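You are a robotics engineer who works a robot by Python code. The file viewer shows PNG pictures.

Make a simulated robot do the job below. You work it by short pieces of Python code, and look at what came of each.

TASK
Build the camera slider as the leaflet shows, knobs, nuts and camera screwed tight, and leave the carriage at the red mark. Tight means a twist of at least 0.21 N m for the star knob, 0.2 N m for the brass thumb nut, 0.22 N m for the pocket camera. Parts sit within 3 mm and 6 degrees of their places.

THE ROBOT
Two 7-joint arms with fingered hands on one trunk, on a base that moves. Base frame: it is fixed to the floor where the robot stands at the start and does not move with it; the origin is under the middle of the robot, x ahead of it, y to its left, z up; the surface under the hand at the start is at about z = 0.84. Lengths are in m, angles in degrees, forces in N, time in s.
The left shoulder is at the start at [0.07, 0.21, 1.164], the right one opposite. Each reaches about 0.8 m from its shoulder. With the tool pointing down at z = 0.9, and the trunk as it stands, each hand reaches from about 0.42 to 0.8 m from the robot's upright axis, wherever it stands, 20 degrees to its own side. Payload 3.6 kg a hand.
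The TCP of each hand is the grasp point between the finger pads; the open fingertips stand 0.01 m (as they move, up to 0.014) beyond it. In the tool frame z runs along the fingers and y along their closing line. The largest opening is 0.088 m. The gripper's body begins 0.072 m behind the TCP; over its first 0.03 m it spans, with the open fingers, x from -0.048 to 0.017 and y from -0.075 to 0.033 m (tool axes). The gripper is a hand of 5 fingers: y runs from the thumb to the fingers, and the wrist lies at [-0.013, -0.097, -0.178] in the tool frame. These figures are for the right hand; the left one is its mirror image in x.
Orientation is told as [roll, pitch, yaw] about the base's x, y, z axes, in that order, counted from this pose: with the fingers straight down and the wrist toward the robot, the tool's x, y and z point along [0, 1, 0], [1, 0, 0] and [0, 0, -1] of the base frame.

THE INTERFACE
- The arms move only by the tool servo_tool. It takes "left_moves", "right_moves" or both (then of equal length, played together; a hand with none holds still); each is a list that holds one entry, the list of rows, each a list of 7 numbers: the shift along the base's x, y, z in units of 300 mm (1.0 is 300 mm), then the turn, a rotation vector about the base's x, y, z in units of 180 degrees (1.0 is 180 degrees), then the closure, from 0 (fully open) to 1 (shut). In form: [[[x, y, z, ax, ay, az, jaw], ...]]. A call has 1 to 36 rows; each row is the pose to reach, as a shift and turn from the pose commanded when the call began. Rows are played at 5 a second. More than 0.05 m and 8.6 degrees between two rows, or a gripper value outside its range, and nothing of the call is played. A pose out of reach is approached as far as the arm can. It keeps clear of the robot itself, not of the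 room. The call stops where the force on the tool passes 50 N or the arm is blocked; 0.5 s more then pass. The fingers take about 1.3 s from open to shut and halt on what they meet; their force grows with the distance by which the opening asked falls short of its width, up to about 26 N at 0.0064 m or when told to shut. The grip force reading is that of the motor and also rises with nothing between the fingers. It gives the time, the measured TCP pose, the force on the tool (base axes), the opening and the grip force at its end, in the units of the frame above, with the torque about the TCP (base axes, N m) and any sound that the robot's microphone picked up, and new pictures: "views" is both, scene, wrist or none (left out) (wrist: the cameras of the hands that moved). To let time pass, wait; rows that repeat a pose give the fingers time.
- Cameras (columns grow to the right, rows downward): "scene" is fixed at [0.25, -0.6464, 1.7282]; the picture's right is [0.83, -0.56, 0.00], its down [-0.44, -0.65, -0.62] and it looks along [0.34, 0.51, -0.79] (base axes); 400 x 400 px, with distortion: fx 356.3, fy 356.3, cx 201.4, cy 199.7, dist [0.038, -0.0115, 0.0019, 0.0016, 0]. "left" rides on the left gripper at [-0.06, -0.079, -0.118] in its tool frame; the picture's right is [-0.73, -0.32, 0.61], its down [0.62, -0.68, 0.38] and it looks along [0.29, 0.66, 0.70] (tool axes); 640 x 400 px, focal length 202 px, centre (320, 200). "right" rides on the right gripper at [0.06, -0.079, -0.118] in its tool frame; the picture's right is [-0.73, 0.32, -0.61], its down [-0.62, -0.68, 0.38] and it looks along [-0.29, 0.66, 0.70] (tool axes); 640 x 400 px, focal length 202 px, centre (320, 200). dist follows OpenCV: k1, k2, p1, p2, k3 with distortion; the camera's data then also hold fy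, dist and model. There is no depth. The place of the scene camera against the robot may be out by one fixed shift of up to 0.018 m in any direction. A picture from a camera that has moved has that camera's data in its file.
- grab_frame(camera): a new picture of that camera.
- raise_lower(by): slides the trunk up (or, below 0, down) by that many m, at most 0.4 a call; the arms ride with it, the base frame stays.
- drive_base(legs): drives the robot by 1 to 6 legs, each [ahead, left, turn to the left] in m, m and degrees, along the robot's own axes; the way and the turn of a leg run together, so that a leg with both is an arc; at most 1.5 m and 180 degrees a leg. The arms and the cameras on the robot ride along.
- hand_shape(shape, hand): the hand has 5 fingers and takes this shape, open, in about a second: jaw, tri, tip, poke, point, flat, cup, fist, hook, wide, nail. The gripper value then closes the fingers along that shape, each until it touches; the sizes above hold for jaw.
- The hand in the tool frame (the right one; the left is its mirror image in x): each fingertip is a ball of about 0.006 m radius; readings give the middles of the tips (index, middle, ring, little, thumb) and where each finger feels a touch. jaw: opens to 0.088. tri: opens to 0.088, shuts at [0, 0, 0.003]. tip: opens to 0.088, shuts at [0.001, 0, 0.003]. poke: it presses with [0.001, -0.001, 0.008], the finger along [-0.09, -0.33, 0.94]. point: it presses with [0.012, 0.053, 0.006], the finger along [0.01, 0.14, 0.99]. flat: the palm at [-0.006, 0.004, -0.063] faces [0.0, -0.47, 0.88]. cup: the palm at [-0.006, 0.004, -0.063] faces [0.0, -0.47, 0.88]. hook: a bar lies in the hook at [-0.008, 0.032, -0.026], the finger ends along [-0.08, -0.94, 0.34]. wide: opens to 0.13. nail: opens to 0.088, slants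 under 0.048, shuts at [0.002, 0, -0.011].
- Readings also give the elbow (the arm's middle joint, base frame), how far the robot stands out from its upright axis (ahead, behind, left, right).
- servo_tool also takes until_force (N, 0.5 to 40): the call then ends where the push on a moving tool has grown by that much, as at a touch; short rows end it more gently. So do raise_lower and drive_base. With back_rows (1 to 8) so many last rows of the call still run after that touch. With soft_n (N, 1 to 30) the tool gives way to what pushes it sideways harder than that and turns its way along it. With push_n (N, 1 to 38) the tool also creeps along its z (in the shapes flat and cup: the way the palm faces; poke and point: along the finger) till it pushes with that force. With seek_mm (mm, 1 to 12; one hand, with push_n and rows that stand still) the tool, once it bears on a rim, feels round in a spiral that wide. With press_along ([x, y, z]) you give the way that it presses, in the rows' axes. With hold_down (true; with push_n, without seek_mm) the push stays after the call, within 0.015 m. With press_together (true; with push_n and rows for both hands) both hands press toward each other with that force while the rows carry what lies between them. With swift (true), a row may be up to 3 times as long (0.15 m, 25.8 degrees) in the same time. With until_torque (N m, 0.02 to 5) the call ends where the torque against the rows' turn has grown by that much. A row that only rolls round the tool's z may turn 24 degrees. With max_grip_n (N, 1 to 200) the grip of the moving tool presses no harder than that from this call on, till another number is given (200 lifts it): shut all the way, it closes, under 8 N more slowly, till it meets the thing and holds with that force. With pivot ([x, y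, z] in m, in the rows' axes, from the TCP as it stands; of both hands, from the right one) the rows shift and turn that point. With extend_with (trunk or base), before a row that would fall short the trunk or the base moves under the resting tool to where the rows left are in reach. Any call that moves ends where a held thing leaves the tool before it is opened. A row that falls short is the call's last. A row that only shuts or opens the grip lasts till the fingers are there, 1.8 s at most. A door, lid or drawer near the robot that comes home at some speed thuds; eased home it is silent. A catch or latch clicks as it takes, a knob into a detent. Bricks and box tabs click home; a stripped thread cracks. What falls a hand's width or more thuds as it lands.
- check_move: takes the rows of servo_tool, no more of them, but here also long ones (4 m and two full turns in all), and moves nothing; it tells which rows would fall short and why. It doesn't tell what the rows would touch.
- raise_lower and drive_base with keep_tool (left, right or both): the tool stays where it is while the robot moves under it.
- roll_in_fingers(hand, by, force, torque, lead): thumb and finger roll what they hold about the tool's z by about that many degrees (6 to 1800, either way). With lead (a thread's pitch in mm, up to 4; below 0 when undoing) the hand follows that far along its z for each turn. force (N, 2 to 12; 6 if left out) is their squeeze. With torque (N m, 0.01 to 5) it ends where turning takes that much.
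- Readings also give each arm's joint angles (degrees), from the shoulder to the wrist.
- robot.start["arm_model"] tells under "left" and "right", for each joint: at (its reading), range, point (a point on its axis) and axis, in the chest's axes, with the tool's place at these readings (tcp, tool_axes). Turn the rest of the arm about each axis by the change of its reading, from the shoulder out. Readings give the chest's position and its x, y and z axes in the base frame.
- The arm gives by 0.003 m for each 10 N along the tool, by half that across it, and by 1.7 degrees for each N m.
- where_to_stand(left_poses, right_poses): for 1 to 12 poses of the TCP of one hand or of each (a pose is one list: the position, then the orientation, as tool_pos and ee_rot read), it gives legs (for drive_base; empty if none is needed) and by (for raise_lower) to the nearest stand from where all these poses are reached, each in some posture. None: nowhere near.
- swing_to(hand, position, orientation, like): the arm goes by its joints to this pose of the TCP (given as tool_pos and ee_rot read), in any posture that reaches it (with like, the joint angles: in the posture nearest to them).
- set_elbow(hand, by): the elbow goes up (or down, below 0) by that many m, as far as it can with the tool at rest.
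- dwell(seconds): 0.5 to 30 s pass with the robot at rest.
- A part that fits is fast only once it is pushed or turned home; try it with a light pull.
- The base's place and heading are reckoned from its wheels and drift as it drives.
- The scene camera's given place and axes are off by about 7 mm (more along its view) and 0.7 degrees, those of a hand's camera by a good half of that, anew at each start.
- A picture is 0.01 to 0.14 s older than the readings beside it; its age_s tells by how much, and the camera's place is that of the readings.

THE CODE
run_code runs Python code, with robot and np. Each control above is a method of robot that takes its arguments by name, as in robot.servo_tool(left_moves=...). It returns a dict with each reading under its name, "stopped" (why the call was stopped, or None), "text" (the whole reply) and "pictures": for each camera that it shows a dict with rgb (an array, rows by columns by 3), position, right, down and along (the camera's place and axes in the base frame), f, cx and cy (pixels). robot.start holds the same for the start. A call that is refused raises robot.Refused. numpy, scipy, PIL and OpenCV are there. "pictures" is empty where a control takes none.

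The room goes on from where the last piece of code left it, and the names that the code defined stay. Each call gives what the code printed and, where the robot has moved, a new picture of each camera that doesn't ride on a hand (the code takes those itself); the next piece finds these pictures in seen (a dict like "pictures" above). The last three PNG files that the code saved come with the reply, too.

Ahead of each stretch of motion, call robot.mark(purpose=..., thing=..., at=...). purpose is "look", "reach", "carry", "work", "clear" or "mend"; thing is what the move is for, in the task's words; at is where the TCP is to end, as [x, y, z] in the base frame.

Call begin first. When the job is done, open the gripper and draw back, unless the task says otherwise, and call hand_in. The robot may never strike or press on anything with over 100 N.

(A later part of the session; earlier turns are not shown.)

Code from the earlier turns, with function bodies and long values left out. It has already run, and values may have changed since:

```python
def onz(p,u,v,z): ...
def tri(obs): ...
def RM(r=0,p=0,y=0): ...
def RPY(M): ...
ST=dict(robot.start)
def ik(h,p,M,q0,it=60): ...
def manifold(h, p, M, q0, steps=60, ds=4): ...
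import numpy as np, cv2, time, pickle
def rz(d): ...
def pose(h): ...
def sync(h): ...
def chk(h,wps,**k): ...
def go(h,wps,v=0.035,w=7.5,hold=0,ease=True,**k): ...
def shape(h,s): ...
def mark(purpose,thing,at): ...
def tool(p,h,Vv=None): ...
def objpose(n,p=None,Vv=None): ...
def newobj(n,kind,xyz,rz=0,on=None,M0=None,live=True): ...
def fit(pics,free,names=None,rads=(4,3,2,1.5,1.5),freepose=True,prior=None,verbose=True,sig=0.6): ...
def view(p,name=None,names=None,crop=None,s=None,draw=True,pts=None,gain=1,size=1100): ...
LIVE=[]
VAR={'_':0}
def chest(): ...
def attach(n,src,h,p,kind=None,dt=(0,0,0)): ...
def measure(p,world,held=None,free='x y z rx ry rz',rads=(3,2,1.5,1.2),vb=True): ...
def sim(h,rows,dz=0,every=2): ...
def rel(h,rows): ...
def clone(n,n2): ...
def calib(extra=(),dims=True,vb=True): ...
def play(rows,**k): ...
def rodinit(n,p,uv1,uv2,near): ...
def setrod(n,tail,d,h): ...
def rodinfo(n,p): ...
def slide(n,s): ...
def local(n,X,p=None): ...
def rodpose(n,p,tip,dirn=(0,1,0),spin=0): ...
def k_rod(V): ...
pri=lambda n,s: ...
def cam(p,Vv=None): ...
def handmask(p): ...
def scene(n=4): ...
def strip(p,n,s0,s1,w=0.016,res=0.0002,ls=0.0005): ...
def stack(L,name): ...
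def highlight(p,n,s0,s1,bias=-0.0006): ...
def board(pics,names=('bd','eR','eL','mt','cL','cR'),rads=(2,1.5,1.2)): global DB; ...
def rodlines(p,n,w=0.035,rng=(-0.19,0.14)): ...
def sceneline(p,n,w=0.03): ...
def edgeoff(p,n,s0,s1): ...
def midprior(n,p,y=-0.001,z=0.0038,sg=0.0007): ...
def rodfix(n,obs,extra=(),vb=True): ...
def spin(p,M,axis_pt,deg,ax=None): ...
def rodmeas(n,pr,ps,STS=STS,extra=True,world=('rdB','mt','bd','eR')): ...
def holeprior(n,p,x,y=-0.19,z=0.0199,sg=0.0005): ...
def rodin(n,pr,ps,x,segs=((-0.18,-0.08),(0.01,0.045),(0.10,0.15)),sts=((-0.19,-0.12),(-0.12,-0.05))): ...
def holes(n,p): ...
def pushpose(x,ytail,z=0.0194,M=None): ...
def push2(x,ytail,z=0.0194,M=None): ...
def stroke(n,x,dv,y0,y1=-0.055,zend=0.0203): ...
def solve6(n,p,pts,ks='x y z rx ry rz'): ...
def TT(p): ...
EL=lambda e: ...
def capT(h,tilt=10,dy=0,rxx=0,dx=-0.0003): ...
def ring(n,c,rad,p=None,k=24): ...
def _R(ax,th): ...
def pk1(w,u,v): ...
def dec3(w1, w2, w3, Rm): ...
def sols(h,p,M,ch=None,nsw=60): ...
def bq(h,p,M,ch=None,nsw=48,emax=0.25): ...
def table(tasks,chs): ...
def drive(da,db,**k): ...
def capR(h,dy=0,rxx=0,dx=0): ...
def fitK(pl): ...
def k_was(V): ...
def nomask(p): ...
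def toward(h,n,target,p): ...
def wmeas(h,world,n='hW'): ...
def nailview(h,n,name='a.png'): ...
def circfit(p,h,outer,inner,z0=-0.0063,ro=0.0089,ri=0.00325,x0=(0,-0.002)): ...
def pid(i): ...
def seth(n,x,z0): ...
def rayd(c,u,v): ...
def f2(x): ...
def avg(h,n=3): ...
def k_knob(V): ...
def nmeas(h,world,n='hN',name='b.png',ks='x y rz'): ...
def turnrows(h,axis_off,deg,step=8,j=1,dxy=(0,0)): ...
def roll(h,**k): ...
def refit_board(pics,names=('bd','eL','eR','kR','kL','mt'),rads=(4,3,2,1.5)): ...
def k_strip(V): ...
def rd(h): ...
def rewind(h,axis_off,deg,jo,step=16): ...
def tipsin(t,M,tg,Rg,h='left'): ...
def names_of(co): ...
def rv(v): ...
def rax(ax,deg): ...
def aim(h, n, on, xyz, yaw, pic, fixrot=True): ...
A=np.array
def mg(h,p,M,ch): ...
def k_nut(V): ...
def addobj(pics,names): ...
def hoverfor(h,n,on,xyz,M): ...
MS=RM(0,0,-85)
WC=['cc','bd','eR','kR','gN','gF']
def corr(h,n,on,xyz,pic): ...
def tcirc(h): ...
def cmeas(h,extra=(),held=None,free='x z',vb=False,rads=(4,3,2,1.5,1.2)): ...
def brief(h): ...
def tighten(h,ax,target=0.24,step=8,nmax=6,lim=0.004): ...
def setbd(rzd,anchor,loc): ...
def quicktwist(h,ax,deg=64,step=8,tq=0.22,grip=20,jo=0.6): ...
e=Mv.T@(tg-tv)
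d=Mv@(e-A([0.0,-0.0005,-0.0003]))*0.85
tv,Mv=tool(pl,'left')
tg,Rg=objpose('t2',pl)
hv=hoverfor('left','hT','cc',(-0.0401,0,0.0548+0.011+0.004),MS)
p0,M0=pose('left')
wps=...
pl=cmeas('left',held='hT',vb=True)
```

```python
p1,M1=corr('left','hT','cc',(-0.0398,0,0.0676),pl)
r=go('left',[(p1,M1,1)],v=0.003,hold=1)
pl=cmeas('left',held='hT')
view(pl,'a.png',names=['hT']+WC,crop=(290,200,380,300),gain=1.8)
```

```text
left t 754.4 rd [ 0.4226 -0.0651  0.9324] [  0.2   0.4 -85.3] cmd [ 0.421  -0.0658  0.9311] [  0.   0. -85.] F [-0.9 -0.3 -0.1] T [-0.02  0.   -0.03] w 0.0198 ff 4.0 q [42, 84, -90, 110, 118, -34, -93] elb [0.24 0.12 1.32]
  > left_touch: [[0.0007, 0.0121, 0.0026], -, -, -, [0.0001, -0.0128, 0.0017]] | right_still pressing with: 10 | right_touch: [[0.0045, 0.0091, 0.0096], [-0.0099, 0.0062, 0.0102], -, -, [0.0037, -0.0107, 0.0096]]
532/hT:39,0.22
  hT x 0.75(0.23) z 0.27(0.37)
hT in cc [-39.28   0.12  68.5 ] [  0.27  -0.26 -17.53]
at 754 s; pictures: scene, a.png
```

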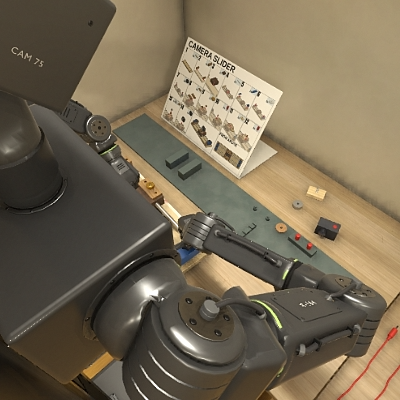

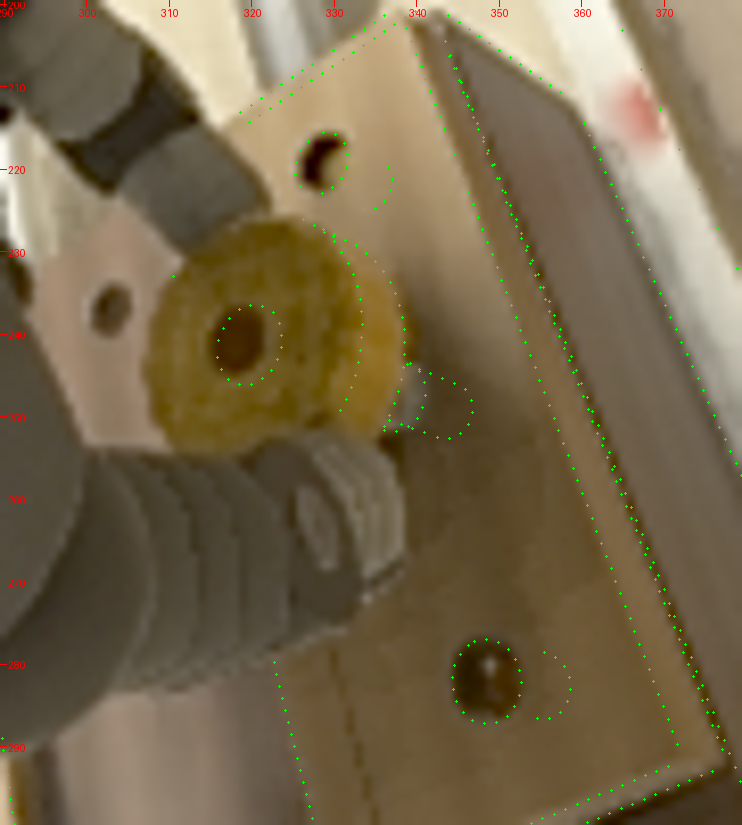

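```python
p0,M0=pose('left'); d=A([-0.0014,0.0002,0])
rows=[(p0+d,M0,1) for i in range(16)]
r=play({'left':rows},push_n=2.2); sync('left'); print(r['stopped'])
pl=cmeas('left',held='hT')
view(pl,'a.png',names=['hT']+WC,crop=(290,200,380,300),gain=1.8)
```

```text
left t 758.2 rd [ 0.4208 -0.0653  0.9224] [  0.1   0.4 -85.3] cmd [ 0.4208 -0.0653  0.9224] [  0.1   0.4 -85.3] F [-0.4  1.1  2.6] T [-0.03  0.   -0.03] w 0.0195 ff 4.0 q [41, 83, -90, 108, 119, -34, -94] elb [0.25 0.12 1.31]
  > left_mean force: [0.0, 0.27, 0.1] | left_touch: [[0.0004, 0.0109, 0.0036], -, -, -, [0.0002, -0.0133, 0.0021]] | right_mean force: [-0.77, 1.56, 9.71] | right_still pressing with: 10 | right_touch: [[0.0047, 0.0089, 0.0097], [-0.011, 0.0058, 0.0092], -, -, [-0.0042, -0.0114, 0.0094]]
None
535/hT:33,0.28
  hT x 0.46(0.24) z -0.22(0.40)
hT in cc [-40.47  -0.02  59.04] [  0.31  -0.19 -17.09]
at 758 s; pictures: scene, a.png
```

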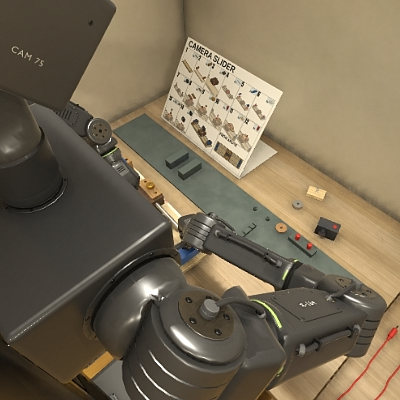

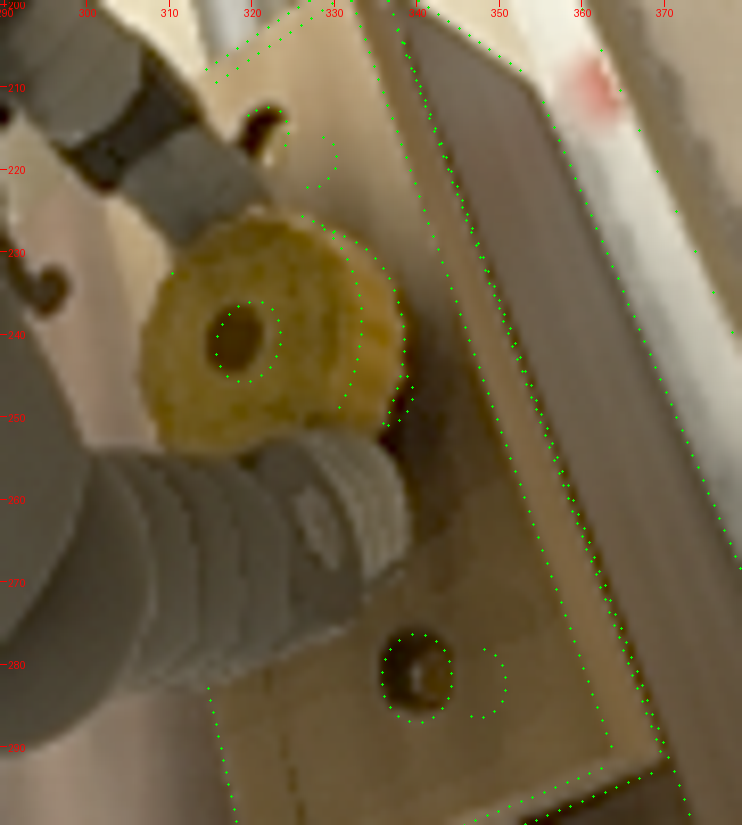

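```python
p0,M0=pose('left')
mark('work','brass thumb nut',p0+[0,0,-0.0035])
r=roll('left',by=1050,force=5,torque=0.07,lead=1.0)
LIVE.remove('hT'); newobj('tN','nut',(-0.0401,0,0.0562),0,on='cc')
pl=cmeas('left',vb=True)
fit([pl],['tN.z'],names=['tN'],rads=(3,2,1.5,1.2),freepose=False)
tv,Mv=tool(pl,'left'); tg,_=objpose('tN',pl); e=Mv.T@(tg-tv); print(np.round(e*1000,1))
view(pl,'a.png',names=['tN']+WC,crop=(290,200,380,300),gain=1.8)
```

```text
left t 817.5 rd [ 0.4206 -0.0646  0.9197] [  0.1   0.4 -85.3] cmd [ 0.4206 -0.0646  0.9197] [  0.1   0.4 -85.3] F [ 0.8  0.8 -0.4] T [ 0.06  0.02 -0.01] w 0.0295 ff 0.1 q [40, 83, -90, 107, 119, -33, -95] elb [0.25 0.12 1.31]
  > right_still pressing with: 10 | right_touch: [[0.0051, 0.0084, 0.0102], -, -, -, [0.0023, -0.0111, 0.0104]] | fingers rolled: 1044.0 | strokes: 30
['t: 817.5', 'fingers rolled: 1044.0', 'strokes: 30']
538/bd:39,0.58 538/cc:266,0.29 538/eR:129,0.28 538/gF:63,0.26 538/gN:152,0.16 538/kR:44,0.16
  cc y 38.13(0.51) rz -0.35(0.10)
  l160 x -1.55(0.11) y 0.59(0.54) z -1.69(0.18) rx -0.10(0.06) ry -0.00(0.07) rz 0.29(0.05)
538/tN:40,0.28
  tN z 55.30(0.23)
[3.3 0.7 0.1]
at 817 s; pictures: scene, a.png
```

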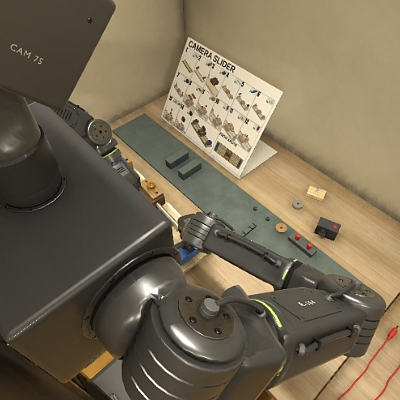

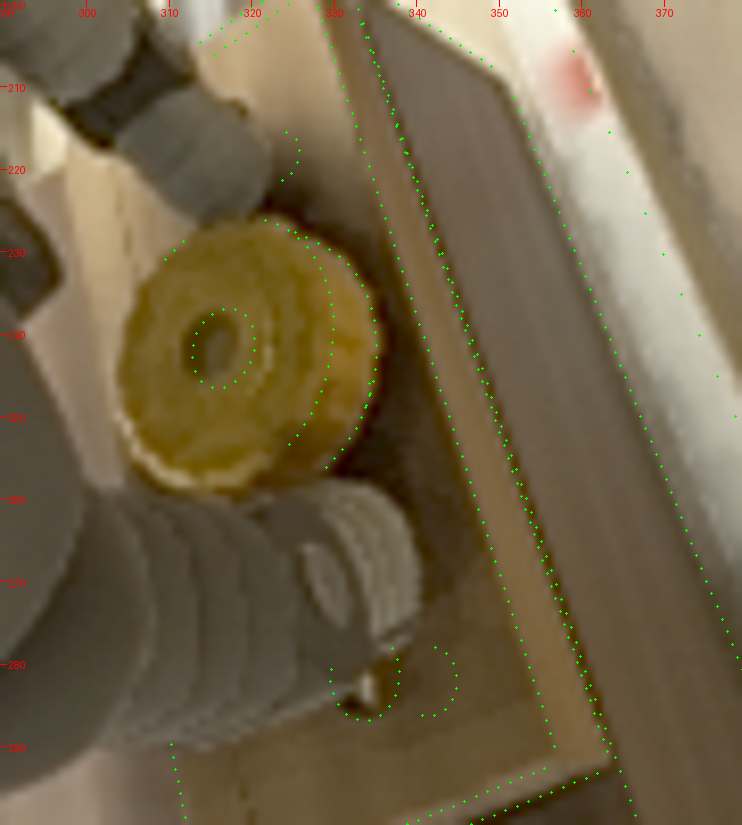

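```python
p0,M0=pose('left'); VAR['tN.z']=0.0558; tg,_=objpose('tN',pl); NC=tg-(tv-p0)
for y_ in (-30,-40,-50,-130,-150): print(y_,bq('left',NC,RM(0,-2,y_)))
Mp=RM(0,-2,-45)
wl=[(p0+[0,0,0.014],M0,0.6),(NC+[0,0,0.020],Mp,0.6)]
print(chk('left',wl+[(NC,Mp,0.6),(NC,RM(0,-2,-100),0.6),(NC,RM(0,-2,-150),0.6)]))
mark('reach','brass thumb nut',NC)
r=go('left',wl)
shape('left','tri')
pl=avg('left')
fit([pl],['bd.x','bd.rz','cc.y','cc.rz'],names=WC+['tN','tF'],rads=(4,3,2,1.5,1.2),verbose=2)
tv,Mv=tool(pl,'left'); tg,_=objpose('tN',pl); e=Mv.T@(tg-tv); print(np.round(e*1000,1))
view(pl,'a.png',names=['tN','tF']+WC,crop=(230,100,470,340),gain=1.4)
```

```text
-30 (23, [-39, 26, 20, 120, 57, -55, -42], [0.05, -0.03, 1.14])
-40 (26, [-25, 86, -34, 118, 9, -6, 45], [0.21, 0.13, 1.32])
-50 (29, [-28, 85, -28, 115, 99, -9, -53], [0.21, 0.13, 1.31])
-130 (21, [69, 70, -117, 97, -60, 59, 56], [0.32, 0.1, 1.3])
-150 (14, [81, 61, -132, 97, 118, -62, -134], [0.36, 0.08, 1.32])
every row is in reach
left fingertips at the last pose, as now bent (base frame): [[0.413, -0.015, 0.916], [0.437, -0.006, 0.96], [0.447, -0.016, 0.966], [0.455, -0.023, 0.97], [0.448, 0.008, 0.916]]
left t 821.0 rd [ 0.4253 -0.0633  0.9382] [ -0.4  -2.5 -45.2] cmd [ 0.4239 -0.065   0.9401] [ -0.  -2. -45.] F [0.5 0.1 0.1] T [0.01 0.01 0.  ] w 0.0338 ff 0.1 q [36, 91, -94, 119, 65, -2, -12] elb [0.22 0.13 1.34]
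  > right_still pressing with: 10 | right_touch: [[0.0056, 0.0095, 0.0099], -, -, -, -]
541/bd:63,0.68 541/cc:152,0.25 541/eR:175,0.23 541/gF:10,0.10 541/gN:147,0.10 541/kR:73,0.17 541/tN:66,0.29
  bd x 464.96(0.81) rz -3.17(0.11)
  cc y 37.97(0.39) rz -0.22(0.16)
  l161 x -0.02(0.80) y 0.82(0.41) z -0.03(0.26) rx -0.03(0.07) ry -0.06(0.07) rz 0.01(0.10)
[-1.   0.3 21.4]
at 822 s; pictures: scene, a.png
```

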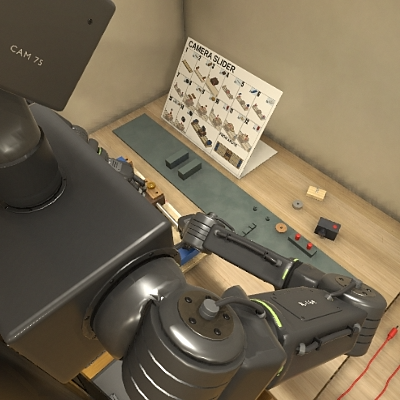

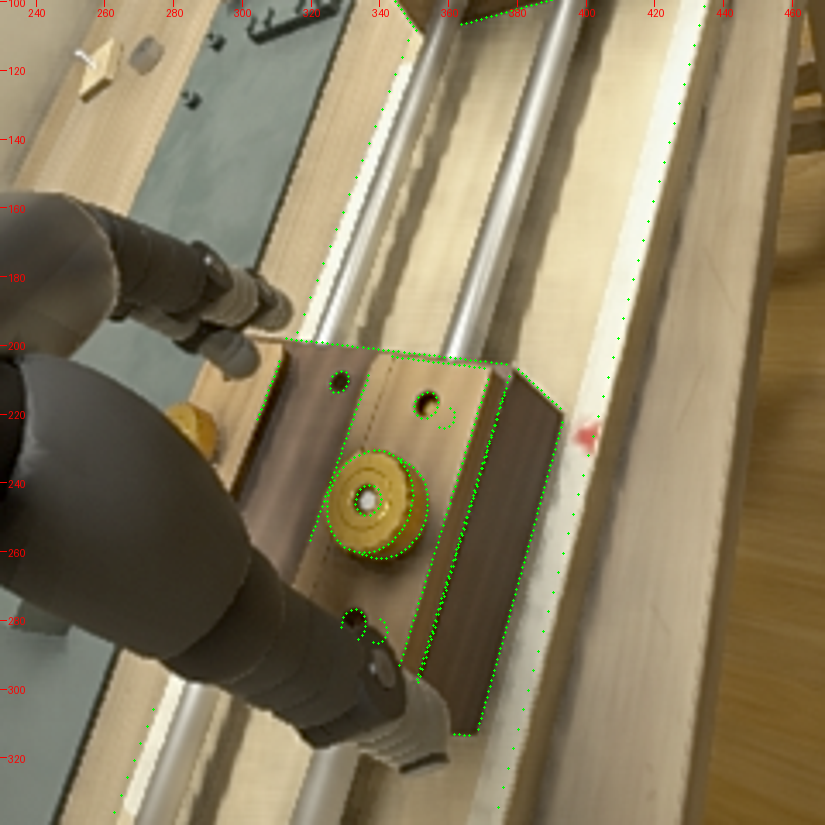

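```python
p0,M0=pose('left'); Mp=RM(0,-2.0,-55)
NC=tg-(tv-p0); p1=NC-Mp@A([-0.0006,0.0007,0.0002])
r=go('left',[(p1+[0,0,0.012],Mp,0.55),(p1+[0,0,0.001],Mp,0.66)],v=0.008,hold=1,quiet=True); brief('left')
pl=cmeas('left',extra=['tN']); tv,Mv=tool(pl,'left'); tg,_=objpose('tN',pl); e=Mv.T@(tg-tv); print(np.round(e*1000,1),VAR['cc.y'])
view(pl,'a.png',names=['tN'],crop=(280,200,370,290),gain=1.8)
```

```text
yaw -55.0 Tz -0.02 F [-0.5, 0.4, -0.2] ff 4.1 touch [[0.4, 10.9, 3.6], None, [0.2, -13.3, 2.1]] tips [[-7.8, 21.3, 4.7], [7.1, 21.7, 3.4], [0.2, -24.6, 1.9]]
[-1.2 -1.2 13.5] 0.03800930470078794
at 825 s; pictures: scene, a.png
```

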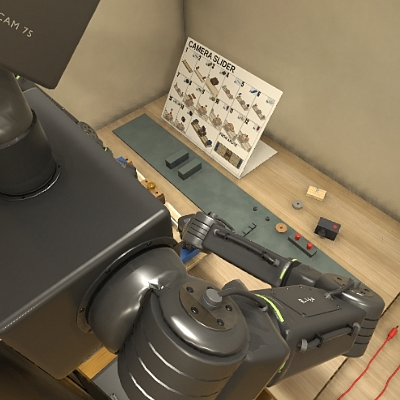

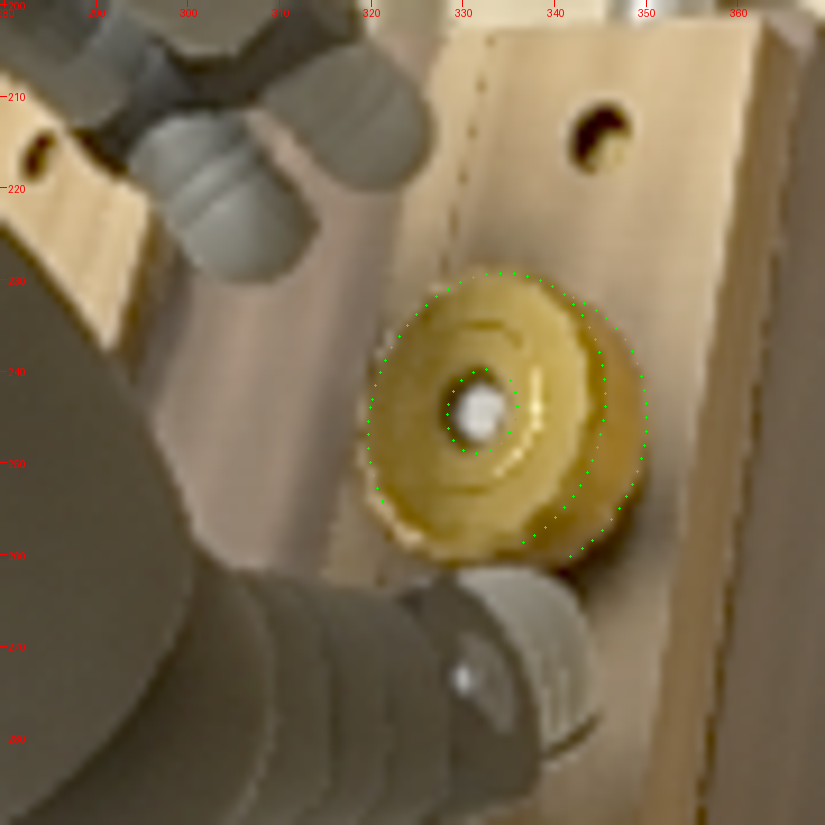

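```python
print(r['text'])
```

```text
t: 825.0
left_tool_pos: [0.4319, -0.0035, 0.9321]
left_ee_rot: [-0.9, -1.0, -46.7]
left_ft_force: [-0.5, 0.4, -0.2]
left_ft_torque: [-0.01, -0.01, -0.02]
left_grip_width: 0.0338
left_finger_force: 4.1
left_shape: tri
left_fingertips: [[-0.0078, 0.0213, 0.0047], [0.0071, 0.0217, 0.0034], [0.0207, -0.0059, -0.0465], [0.0298, -0.0073, -0.0525], [0.0002, -0.0246, 0.0019]]
left_joint angles: [86.6, 82.4, -148.0, 112.0, 165.0, -5.4, -115.3]
left_elbow: [0.2362, 0.1572, 1.3542]
left hand out of reach, approached as far as the arm can: row 4 (row 4: joint 1 at its end (1 is at the shoulder); short by 0.006 m and 0.0 degrees)
right_tool_pos: [0.4883, -0.2319, 0.9334]
right_ee_rot: [0.2, 0.2, 73.3]
right_ft_force: [-0.4, 0.4, 9.3]
right_still pressing with: 10
right_ft_torque: [-0.09, 0.08, -0.02]
right_grip_width: 0.0041
right_finger_force: 0.1
right_shape: tri
right_fingertips: [[0.0065, 0.0069, 0.0031], [-0.0068, 0.0079, 0.0028], [-0.0211, -0.0057, -0.0467], [-0.0306, -0.0072, -0.0522], [-0.0002, -0.0073, 0.0018]]
right_touch: [-, -, -, -, [0.0026, -0.0111, 0.0097]]
right_joint angles: [52.4, 19.6, -105.4, 107.7, 20.5, -48.5, 45.8]
right_elbow: [0.5352, -0.602, 1.1934]
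left joints allow a turn about the tool's z of: [210.0, -60.0]
trunk travel left (down, up): [-0.918, 0.022]
robot x, y, heading: [0.1945, -0.3629, 8.7]
stands out: [0.373, 0.267, 0.581, 0.347]
chest position: [0.1921, -0.364, 1.3827]
chest axes: [[0.9884, 0.1517, -0.0012], [-0.1517, 0.9884, -0.0014], [0.0009, 0.0015, 1.0]]
at 825 s; pictures: none, as the robot has not moved
```

```python
sync('left'); p0,M0=pose('left'); NC=tg-(tv-p0)
for y0 in (-60,-70,-80):
    Mp=RM(0,-2,y0)
    print(y0,chk('left',[(NC+[0,0,0.008],Mp,0.6),(NC,Mp,0.66),(NC,RM(0,-2,-110),0.6),(NC,RM(0,-2,-150),0.6)]).split('\n')[0])
print(chest()[0])
for z_ in (1.30,1.33,1.36,1.383):
    print(z_,[bq('left',NC,RM(0,-2,y_),A([chest()[0][0],chest()[0][1],z_])) for y_ in (-60,-100,-150)])
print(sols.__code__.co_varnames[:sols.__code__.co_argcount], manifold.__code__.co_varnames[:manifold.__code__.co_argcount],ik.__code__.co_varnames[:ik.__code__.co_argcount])
```

```text
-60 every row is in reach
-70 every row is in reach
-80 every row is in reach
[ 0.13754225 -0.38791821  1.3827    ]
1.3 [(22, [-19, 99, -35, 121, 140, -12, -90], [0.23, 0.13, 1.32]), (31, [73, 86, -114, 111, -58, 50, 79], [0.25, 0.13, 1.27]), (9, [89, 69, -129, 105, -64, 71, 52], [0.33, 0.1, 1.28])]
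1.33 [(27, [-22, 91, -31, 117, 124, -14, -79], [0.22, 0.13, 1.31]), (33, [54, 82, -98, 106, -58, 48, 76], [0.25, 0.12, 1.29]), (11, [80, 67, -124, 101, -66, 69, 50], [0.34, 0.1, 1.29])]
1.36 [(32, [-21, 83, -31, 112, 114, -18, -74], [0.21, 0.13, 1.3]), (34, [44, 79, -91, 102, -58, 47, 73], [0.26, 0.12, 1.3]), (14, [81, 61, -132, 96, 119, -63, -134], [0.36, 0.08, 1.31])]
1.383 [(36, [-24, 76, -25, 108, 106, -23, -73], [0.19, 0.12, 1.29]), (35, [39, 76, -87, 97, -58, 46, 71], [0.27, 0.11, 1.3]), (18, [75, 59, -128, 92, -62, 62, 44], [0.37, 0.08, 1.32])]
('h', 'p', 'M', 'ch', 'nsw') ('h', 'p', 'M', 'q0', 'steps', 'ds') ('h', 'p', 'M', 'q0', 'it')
at 825 s; pictures: scene
```

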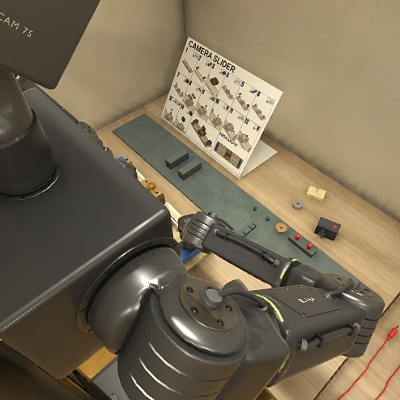

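```python
Mp=RM(0,-2.0,-70); p1=NC-Mp@A([-0.0006,0.0007,0.0002])
r=go('left',[(p1+[0,0,0.012],Mp,0.58),(p1+[0,0,0.002],Mp,0.64)],v=0.006,w=5,hold=1)
pl=cmeas('left',extra=['tN']); tv,Mv=tool(pl,'left'); tg,_=objpose('tN',pl); e=Mv.T@(tg-tv); print(np.round(e*1000,1),VAR['cc.y'])
view(pl,'a.png',names=['tN'],crop=(280,200,370,290),gain=1.8)
print([l for l in r['text'].split('\n') if 'reach' in l or 'allow' in l or 'chest p' in l])
```

```text
left t 826.8 rd [ 0.4261 -0.0651  0.9202] [ -0.2  -2.2 -69.9] cmd [ 0.4255 -0.065   0.9208] [  0.  -2. -70.] F [0.3 0.9 0.3] T [-0.01  0.01 -0.03] w 0.0321 ff 0.1 q [75, 80, -135, 106, 153, -17, -115] elb [0.27 0.12 1.34]
  > right_still pressing with: 10 | right_touch: [[0.0036, 0.009, 0.0095], -, -, -, [0.0015, -0.0107, 0.0091]]
[-0.2 -0.   1. ] 0.03748237967980368
["left joints allow a turn about the tool's z of: [200.0, -20.0]", 'chest position: [0.1929, -0.3631, 1.3797]']
at 827 s; pictures: scene, a.png
```

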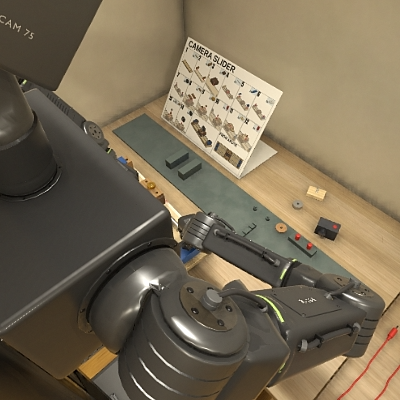

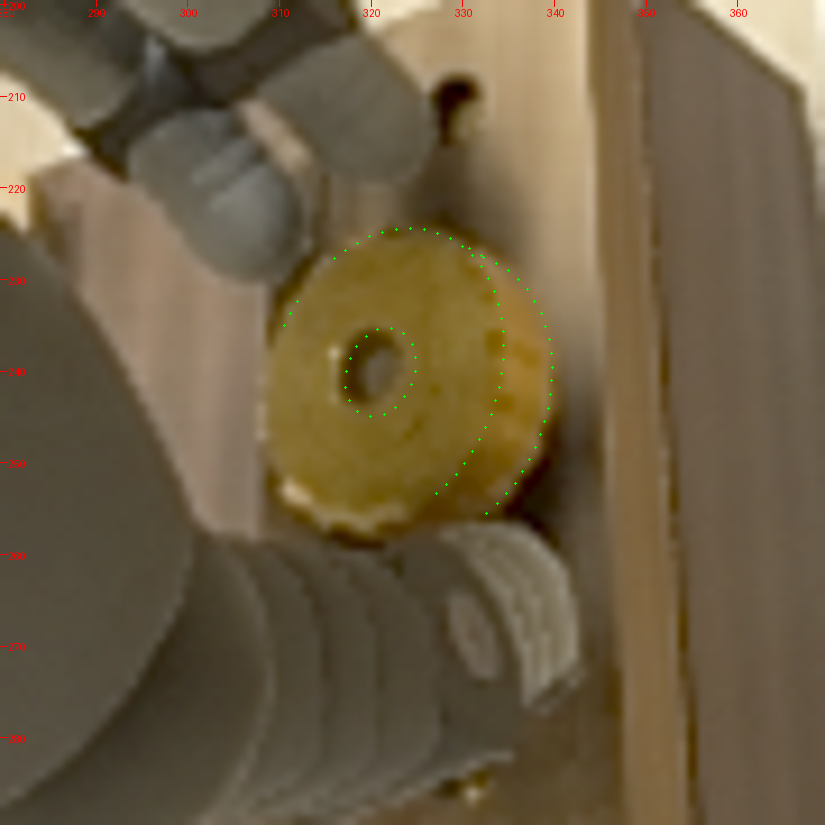

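```python
p0,M0=pose('left'); d=Mv@(e-A([-0.0008,0.0008,0.0]))
mark('work','brass thumb nut',p0+d)
r=play({'left':[(p0+d,M0,0.68),(p0+d,M0,0.68)]},quiet=True); brief('left')
s1=quicktwist('left',A([-0.0008,0.0009,0]),deg=88)
pl=cmeas('left',extra=['tN']); tv,Mv=tool(pl,'left'); tg,_=objpose('tN',pl); e=Mv.T@(tg-tv); print(np.round(e*1000,1),VAR['cc.y'],ST['left_joint angles'])
view(pl,'a.png',names=['tN']+WC,crop=(270,190,390,310),gain=1.6)
```

```text
yaw -69.8 Tz -0.01 F [-0.7, -0.7, -0.1] ff 0.0 touch [[0.4, 10.9, 3.6], None, [0.2, -13.3, 2.1]] tips [[-6.6, 20.1, 3.2], [6.9, 20.0, 3.5], [-0.1, -21.4, 2.4]]
None
t 832.1 yaw -158.0 Tz [-0.03, 0.09, 0.01] F [0.3, 0.4, 0.0] ff 19.7 touch [[-4.9, 12.0, 3.0], [6.6, 11.3, 2.9], None, None, [1.2, -11.5, 3.1]] tips [[-6.6, 14.3, 1.9], [7.5, 13.1, 2.6], [0.7, -13.4, 2.4]]
yaw -158.0 Tz -0.01 F [0.2, 0.0, 0.2] ff 0.1 touch [[-4.9, 12.0, 3.0], [6.6, 11.3, 2.9], [1.2, -11.5, 3.1]] tips [[-8.0, 22.2, 3.7], [6.7, 24.6, 3.0], [-0.2, -24.5, 2.3]]
[-0.   1.1  1.9] 0.03715064696261079 [70.4, 60.1, -120.6, 93.9, 110.3, -68.0, -136.5]
at 834 s; pictures: scene, a.png
```

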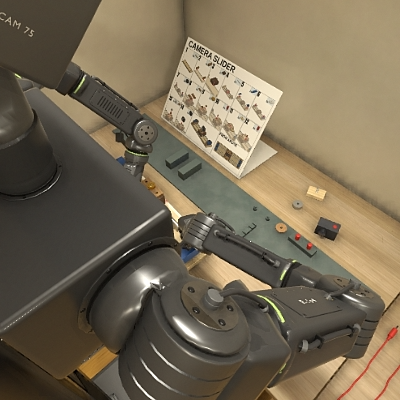

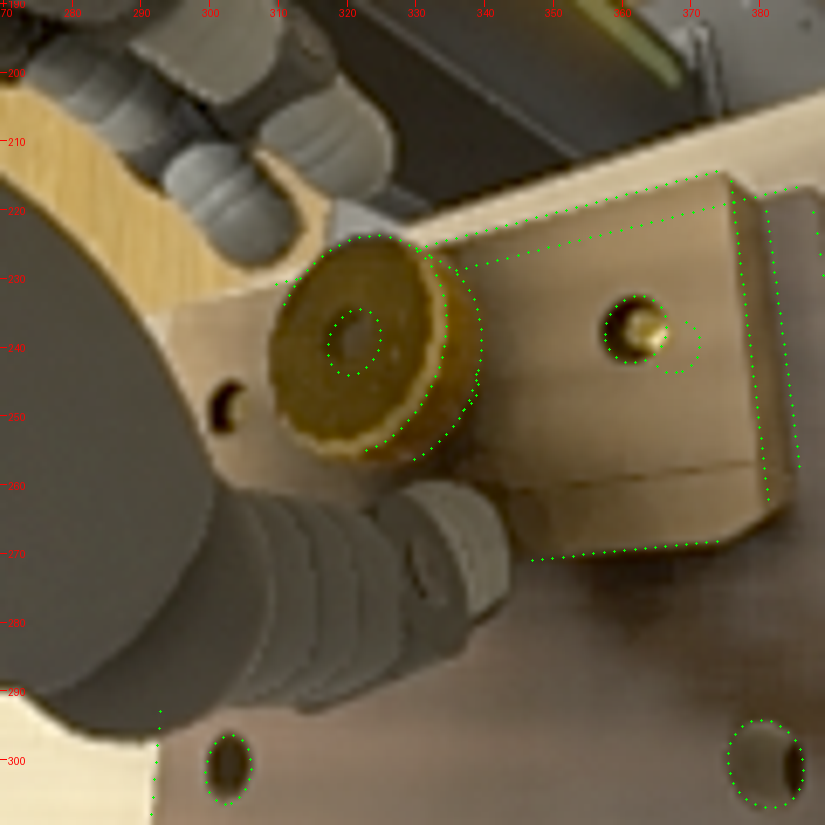

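```python
def windback(h,n,yaw,e,jo=0.6,want=(-0.0008,0.0008,0.0008)):
    p0,M0=pose(h); c0=p0+M0@e; y0=RPY(M0)[2]; deg=yaw-y0; k=int(np.ceil(abs(deg)/16)); rows=[]
    for i in range(1,k+1):
        Mi=rz(deg*i/k)@M0; ai=e+(A(want)-e)*i/k; rows.append((c0-Mi@ai,Mi,jo))
    # pure rolls may be long; keep ordinary rows short enough
    k=int(np.ceil(abs(deg)/8.4)); rows=[]
    for i in range(1,k+1):
        Mi=rz(deg*i/k)@M0; ai=e+(A(want)-e)*i/k; rows.append((c0-Mi@ai,Mi,jo))
    return play({h:rows},quiet=True)
r=windback('left','tN',-68,e)
pl=cmeas('left',extra=['tN']); tv,Mv=tool(pl,'left'); tg,_=objpose('tN',pl); e=Mv.T@(tg-tv); print(np.round(e*1000,1),VAR['cc.y'],ST['left_joint angles'])
p0,M0=pose('left'); d=Mv@(e-A([-0.0008,0.0008,-0.0002]))
if np.linalg.norm(d)<0.005:
    r=play({'left':[(p0+d,M0,0.68),(p0+d,M0,0.68)]},quiet=True); brief('left')
    s1=quicktwist('left',A([-0.0008,0.0009,0]),deg=88)
    pl=cmeas('left',extra=['tN']); tv,Mv=tool(pl,'left'); tg,_=objpose('tN',pl); e=Mv.T@(tg-tv); print(np.round(e*1000,1),VAR['cc.y'],ST['left_joint angles'])
view(pl,'a.png',names=['tN']+WC,crop=(270,190,390,310),gain=1.6)
```

```text
[-1.9  0.9  0.6] 0.036734565811808666 [56.0, 81.8, -114.3, 105.9, 142.5, -17.4, -104.7]
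yaw -67.8 Tz -0.01 F [-0.6, -0.5, 0.0] ff 0.1 touch [[-4.9, 12.0, 3.0], [6.6, 11.3, 2.9], [1.2, -11.5, 3.1]] tips [[-7.0, 20.8, 3.2], [6.8, 20.4, 3.1], [0.2, -21.1, 3.4]]
None
t 841.2 yaw -156.0 Tz [0.01, -0.02, 0.05] F [0.8, 0.2, 0.1] ff 19.7 touch [[-3.8, 11.7, 2.4], [5.6, 11.3, 2.9], None, None, [-1.2, -11.1, 2.3]] tips [[-6.7, 15.5, 2.8], [8.3, 13.8, 2.5], [-1.0, -13.6, 1.8]]
yaw -155.8 Tz 0.01 F [-0.1, 1.0, -0.1] ff 0.1 touch [[-3.8, 11.7, 2.4], [5.6, 11.3, 2.9], [-1.2, -11.1, 2.3]] tips [[-6.8, 22.9, 3.8], [8.5, 24.1, 4.4], [0.5, -25.2, 1.5]]
[-0.3  1.   0.3] 0.036602986388879565 [70.1, 60.4, -120.7, 93.6, 111.3, -66.6, -136.0]
at 843 s; pictures: scene, a.png
```

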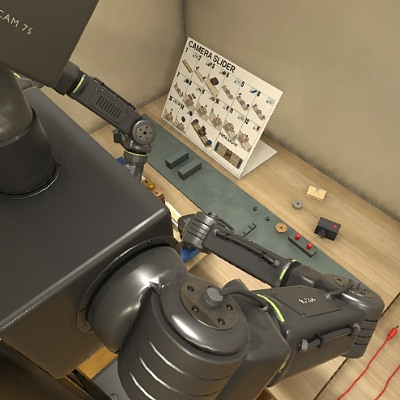

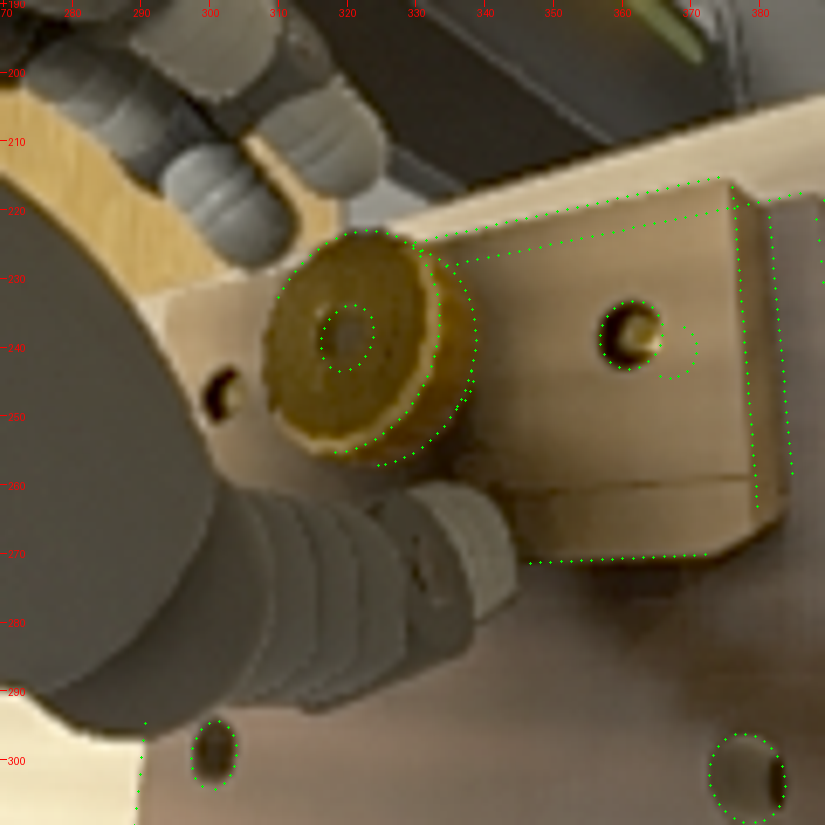

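```python
r=windback('left','tN',-66,e,want=(-0.0004,0.0008,0.0004))
pl=cmeas('left',extra=['tN']); tv,Mv=tool(pl,'left'); tg,_=objpose('tN',pl); e=Mv.T@(tg-tv); print(np.round(e*1000,1),VAR['cc.y'],ST['left_joint angles'])
p0,M0=pose('left'); d=Mv@(e-A([-0.0008,0.0008,-0.0003]))
if np.linalg.norm(d)<0.005:
    r=play({'left':[(p0+d,M0,0.68),(p0+d,M0,0.68)]},quiet=True); brief('left')
    s1=quicktwist('left',A([-0.0008,0.0009,0]),deg=96,tq=0.21)
    pl=cmeas('left',extra=['tN']); tv,Mv=tool(pl,'left'); tg,_=objpose('tN',pl); e=Mv.T@(tg-tv); print(np.round(e*1000,1),VAR['cc.y'],ST['left_joint angles'])
view(pl,'a.png',names=['tN']+WC,crop=(270,190,390,310),gain=1.6)
```

```text
[-1.7  0.9 -1. ] 0.03632708080332029 [54.4, 82.3, -113.3, 106.7, 143.7, -15.2, -104.9]
yaw -65.9 Tz -0.02 F [-0.2, -0.5, 0.1] ff 0.0 touch [None, None, [-3.8, -26.2, 9.7]] tips [[-7.2, 19.9, 3.1], [7.4, 21.3, 2.7], [-0.3, -20.5, 3.0]]
stopped in row 14 (left hand): the torque grew by the amount asked; the commanded pose is now the measured one
t 852.9 yaw -156.8 Tz [-0.06, -0.02, 0.25] F [3.4, -1.6, 0.4] ff 20.1 touch [[-5.8, 13.3, 3.1], [6.2, 12.5, 6.0], None, None, [0.2, -10.3, 2.6]] tips [[-6.9, 16.4, 3.3], [7.8, 15.2, 3.1], [-0.6, -14.4, 3.6]]
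yaw -156.9 Tz 0.0 F [-0.4, 0.3, -0.6] ff 0.1 touch [[-5.8, 13.3, 3.1], [6.2, 12.5, 6.0], [0.2, -10.3, 2.6]] tips [[-6.9, 22.2, 2.8], [7.7, 23.5, 3.6], [0.5, -24.9, 3.3]]
[-4.5 -1.   0.3] 0.03760415583370473 [67.4, 61.1, -116.4, 94.5, 108.8, -68.6, -135.1]
at 855 s; pictures: scene, a.png
```

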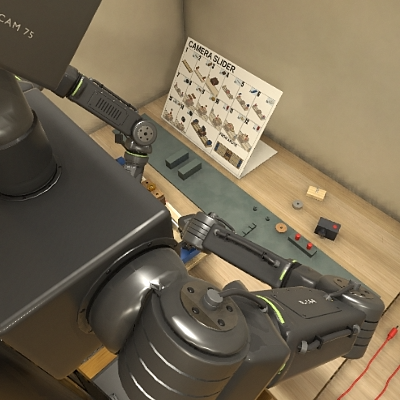

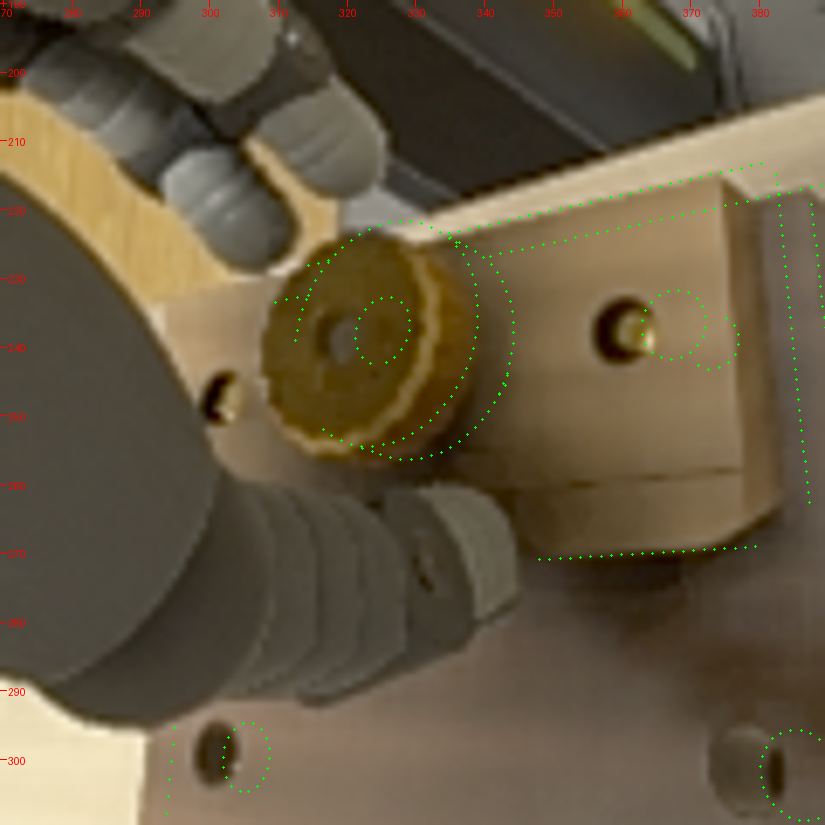

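```python
VAR['cc.y']=0.033
fit([pl],['cc.y','cc.rz'],names=WC+['tN'],rads=(4,3,2,1.5,1.2),verbose=2)
ps=scene()
view(ps,'a.png',crop=(265,175,350,265),draw=False)
view(pid(389),'b.png',crop=(260,160,360,270),draw=False,gain=1.2)
view(pid(541),'c.png',crop=(200,40,340,140),draw=False,gain=1.2)
```

```text
562/bd:63,0.17 562/cc:181,0.30 562/eR:46,0.25 562/gF:161,0.35 562/gN:91,0.26 562/tN:58,0.36
  cc y 32.86(0.49) rz -0.09(0.09)
  l174 x 1.98(0.07) y 0.59(0.51) z -0.91(0.13) rx 0.02(0.06) ry -0.10(0.07) rz -0.19(0.04)
at 855 s; pictures: a.png, b.png, c.png
```

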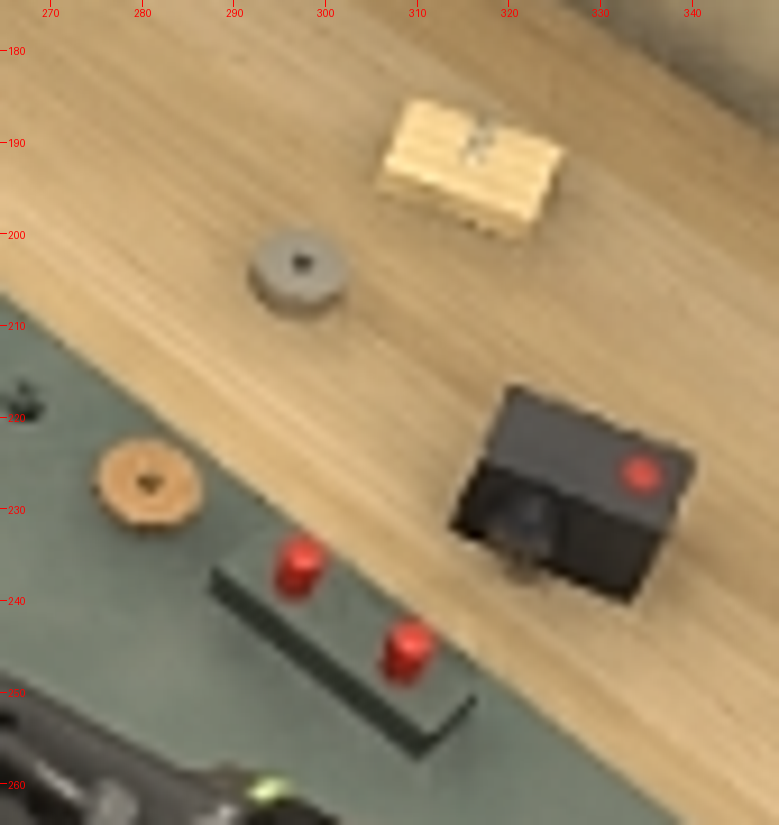

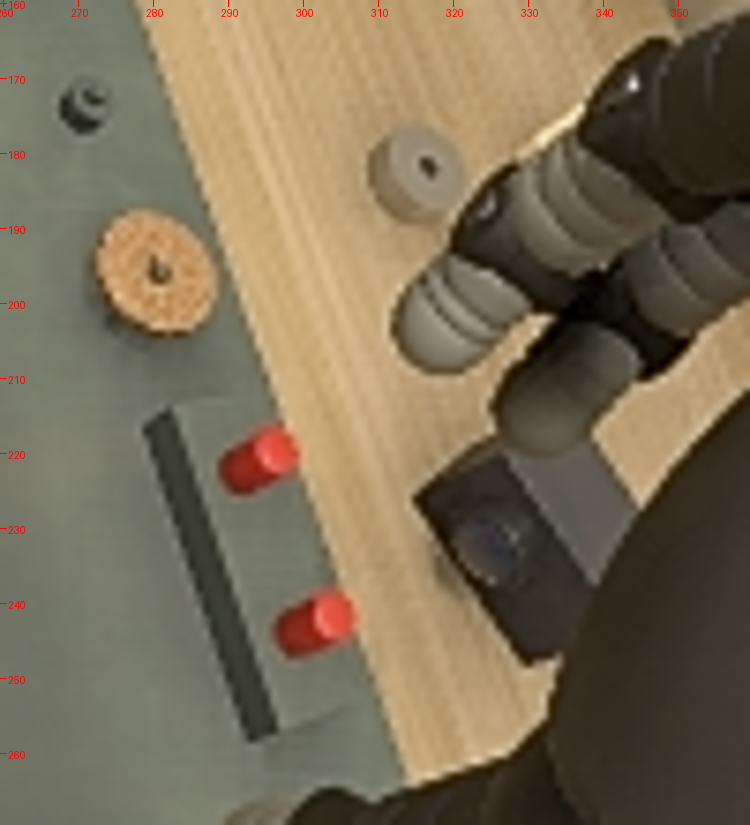

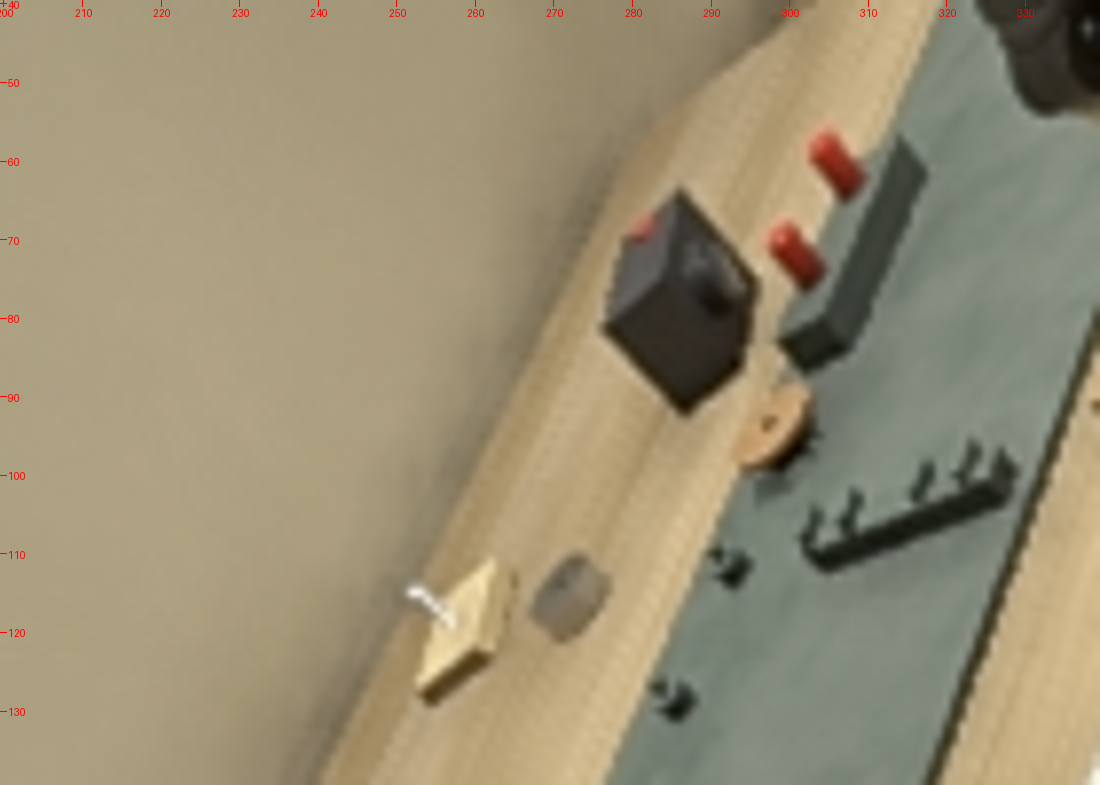

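```python
cs,cr_,cl_=cam(ps),cam(pid(389)),cam(pid(541))
def T3(name,*obs):
    X,res=tri(list(obs)); print(name,np.round(X,4),res); return X
T3('pin1 top',(cs,297.5,235),(cr_,296.3,219.3),(cl_,299,69))
T3('pin2 top',(cs,309.3,244.3),(cr_,304,241.3),(cl_,304.3,57.5))
T3('cork',(cs,280.8,227.2),(cr_,280.6,195.7),(cl_,297.3,93.5))
T3('spacer',(cs,297.5,203.3),(cr_,316.6,181.7),(cl_,271.3,112.7))
T3('plate stud tip',(cs,317.5,188),(cl_,251.8,114.7))
T3('plate stud base',(cs,316.3,191.5),(cl_,257,118.7))
T3('plate top NL',(cs,306.3,192.5),(cl_,261,121.5)); T3('plate top FL',(cs,309.7,185.3),(cl_,252.5,127.3)); T3('plate top NR',(cs,322.6,198.4),(cl_,262.3,110.7))
T3('cam top front left',(cs,316.8,224.7),(cl_,276.3,81),(cr_,326,219.5))
T3('cam top front right',(cs,336.6,232.4),(cl_,286,63.3))
T3('cam bottom front left',(cs,313.7,231.8),(cr_,314.6,225.8),(cl_,294,85.5))
T3('cam bottom front right',(cs,333.3,240.3),(cr_,330,248.3),(cl_,296,76))
for nm,uv in dict(TFL=(316.8,224.7),TFR=(336.6,232.4),TBL=(320.3,216.6),TBR=(340.3,224.2)).items(): print(nm,np.round(onz(cs,*uv,0.877),4))
for nm,uv in dict(NL=(306.3,192.5),FL=(309.7,185.3),NR=(322.6,198.4),FR=(326,191)).items(): print(nm,np.round(onz(cs,*uv,0.851),4))
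```

```text
pin1 top [ 0.7103 -0.4632  0.8801] [0.0004, 0.0004, 0.0]
pin2 top [ 0.7105 -0.503   0.8798] [0.0005, 0.0006, 0.0001]
cork [ 0.7114 -0.4084  0.8574] [0.0008, 0.0002, 0.0009]
spacer [ 0.8162 -0.3859  0.8552] [0.0003, 0.001, 0.0012]
plate stud tip [ 0.8998 -0.3933  0.8698] [0.0018, 0.0018]
plate stud base [ 0.9004 -0.3938  0.8515] [0.0011, 0.0011]
plate top NL [ 0.8733 -0.3767  0.8493] [0.0016, 0.0016]
plate top FL [ 0.9071 -0.364   0.8502] [0.001, 0.001]
plate top NR [ 0.8927 -0.4233  0.8505] [0.0008, 0.0008]
cam top front left [ 0.7911 -0.4719  0.8748] [0.0091, 0.0155, 0.0065]
cam top front right [ 0.795  -0.53    0.8827] [0.001, 0.001]
cam bottom front left [ 0.7764 -0.4785  0.8443] [0.0001, 0.0001, 0.0]
cam bottom front right [ 0.7988 -0.5319  0.8396] [0.0013, 0.0008, 0.001]
TFL [ 0.7791 -0.4775  0.877 ]
TFR [ 0.7982 -0.5295  0.877 ]
TBL [ 0.8095 -0.4673  0.877 ]
TBR [ 0.8289 -0.5205  0.877 ]
NL [ 0.8737 -0.3761  0.851 ]
FL [ 0.9053 -0.3651  0.851 ]
NR [ 0.8913 -0.424   0.851 ]
FR [ 0.9235 -0.4135  0.851 ]
at 855 s; pictures: none, as the robot has not moved
```

```python
view(pl,'a.png',draw=False,gain=1.5)
view(pid(465),'b.png',draw=False,gain=1.3)
view(pid(392),'c.png',draw=False,crop=(380,0,640,280),gain=1.1)
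```

```text
at 855 s; pictures: a.png, b.png, c.png
```

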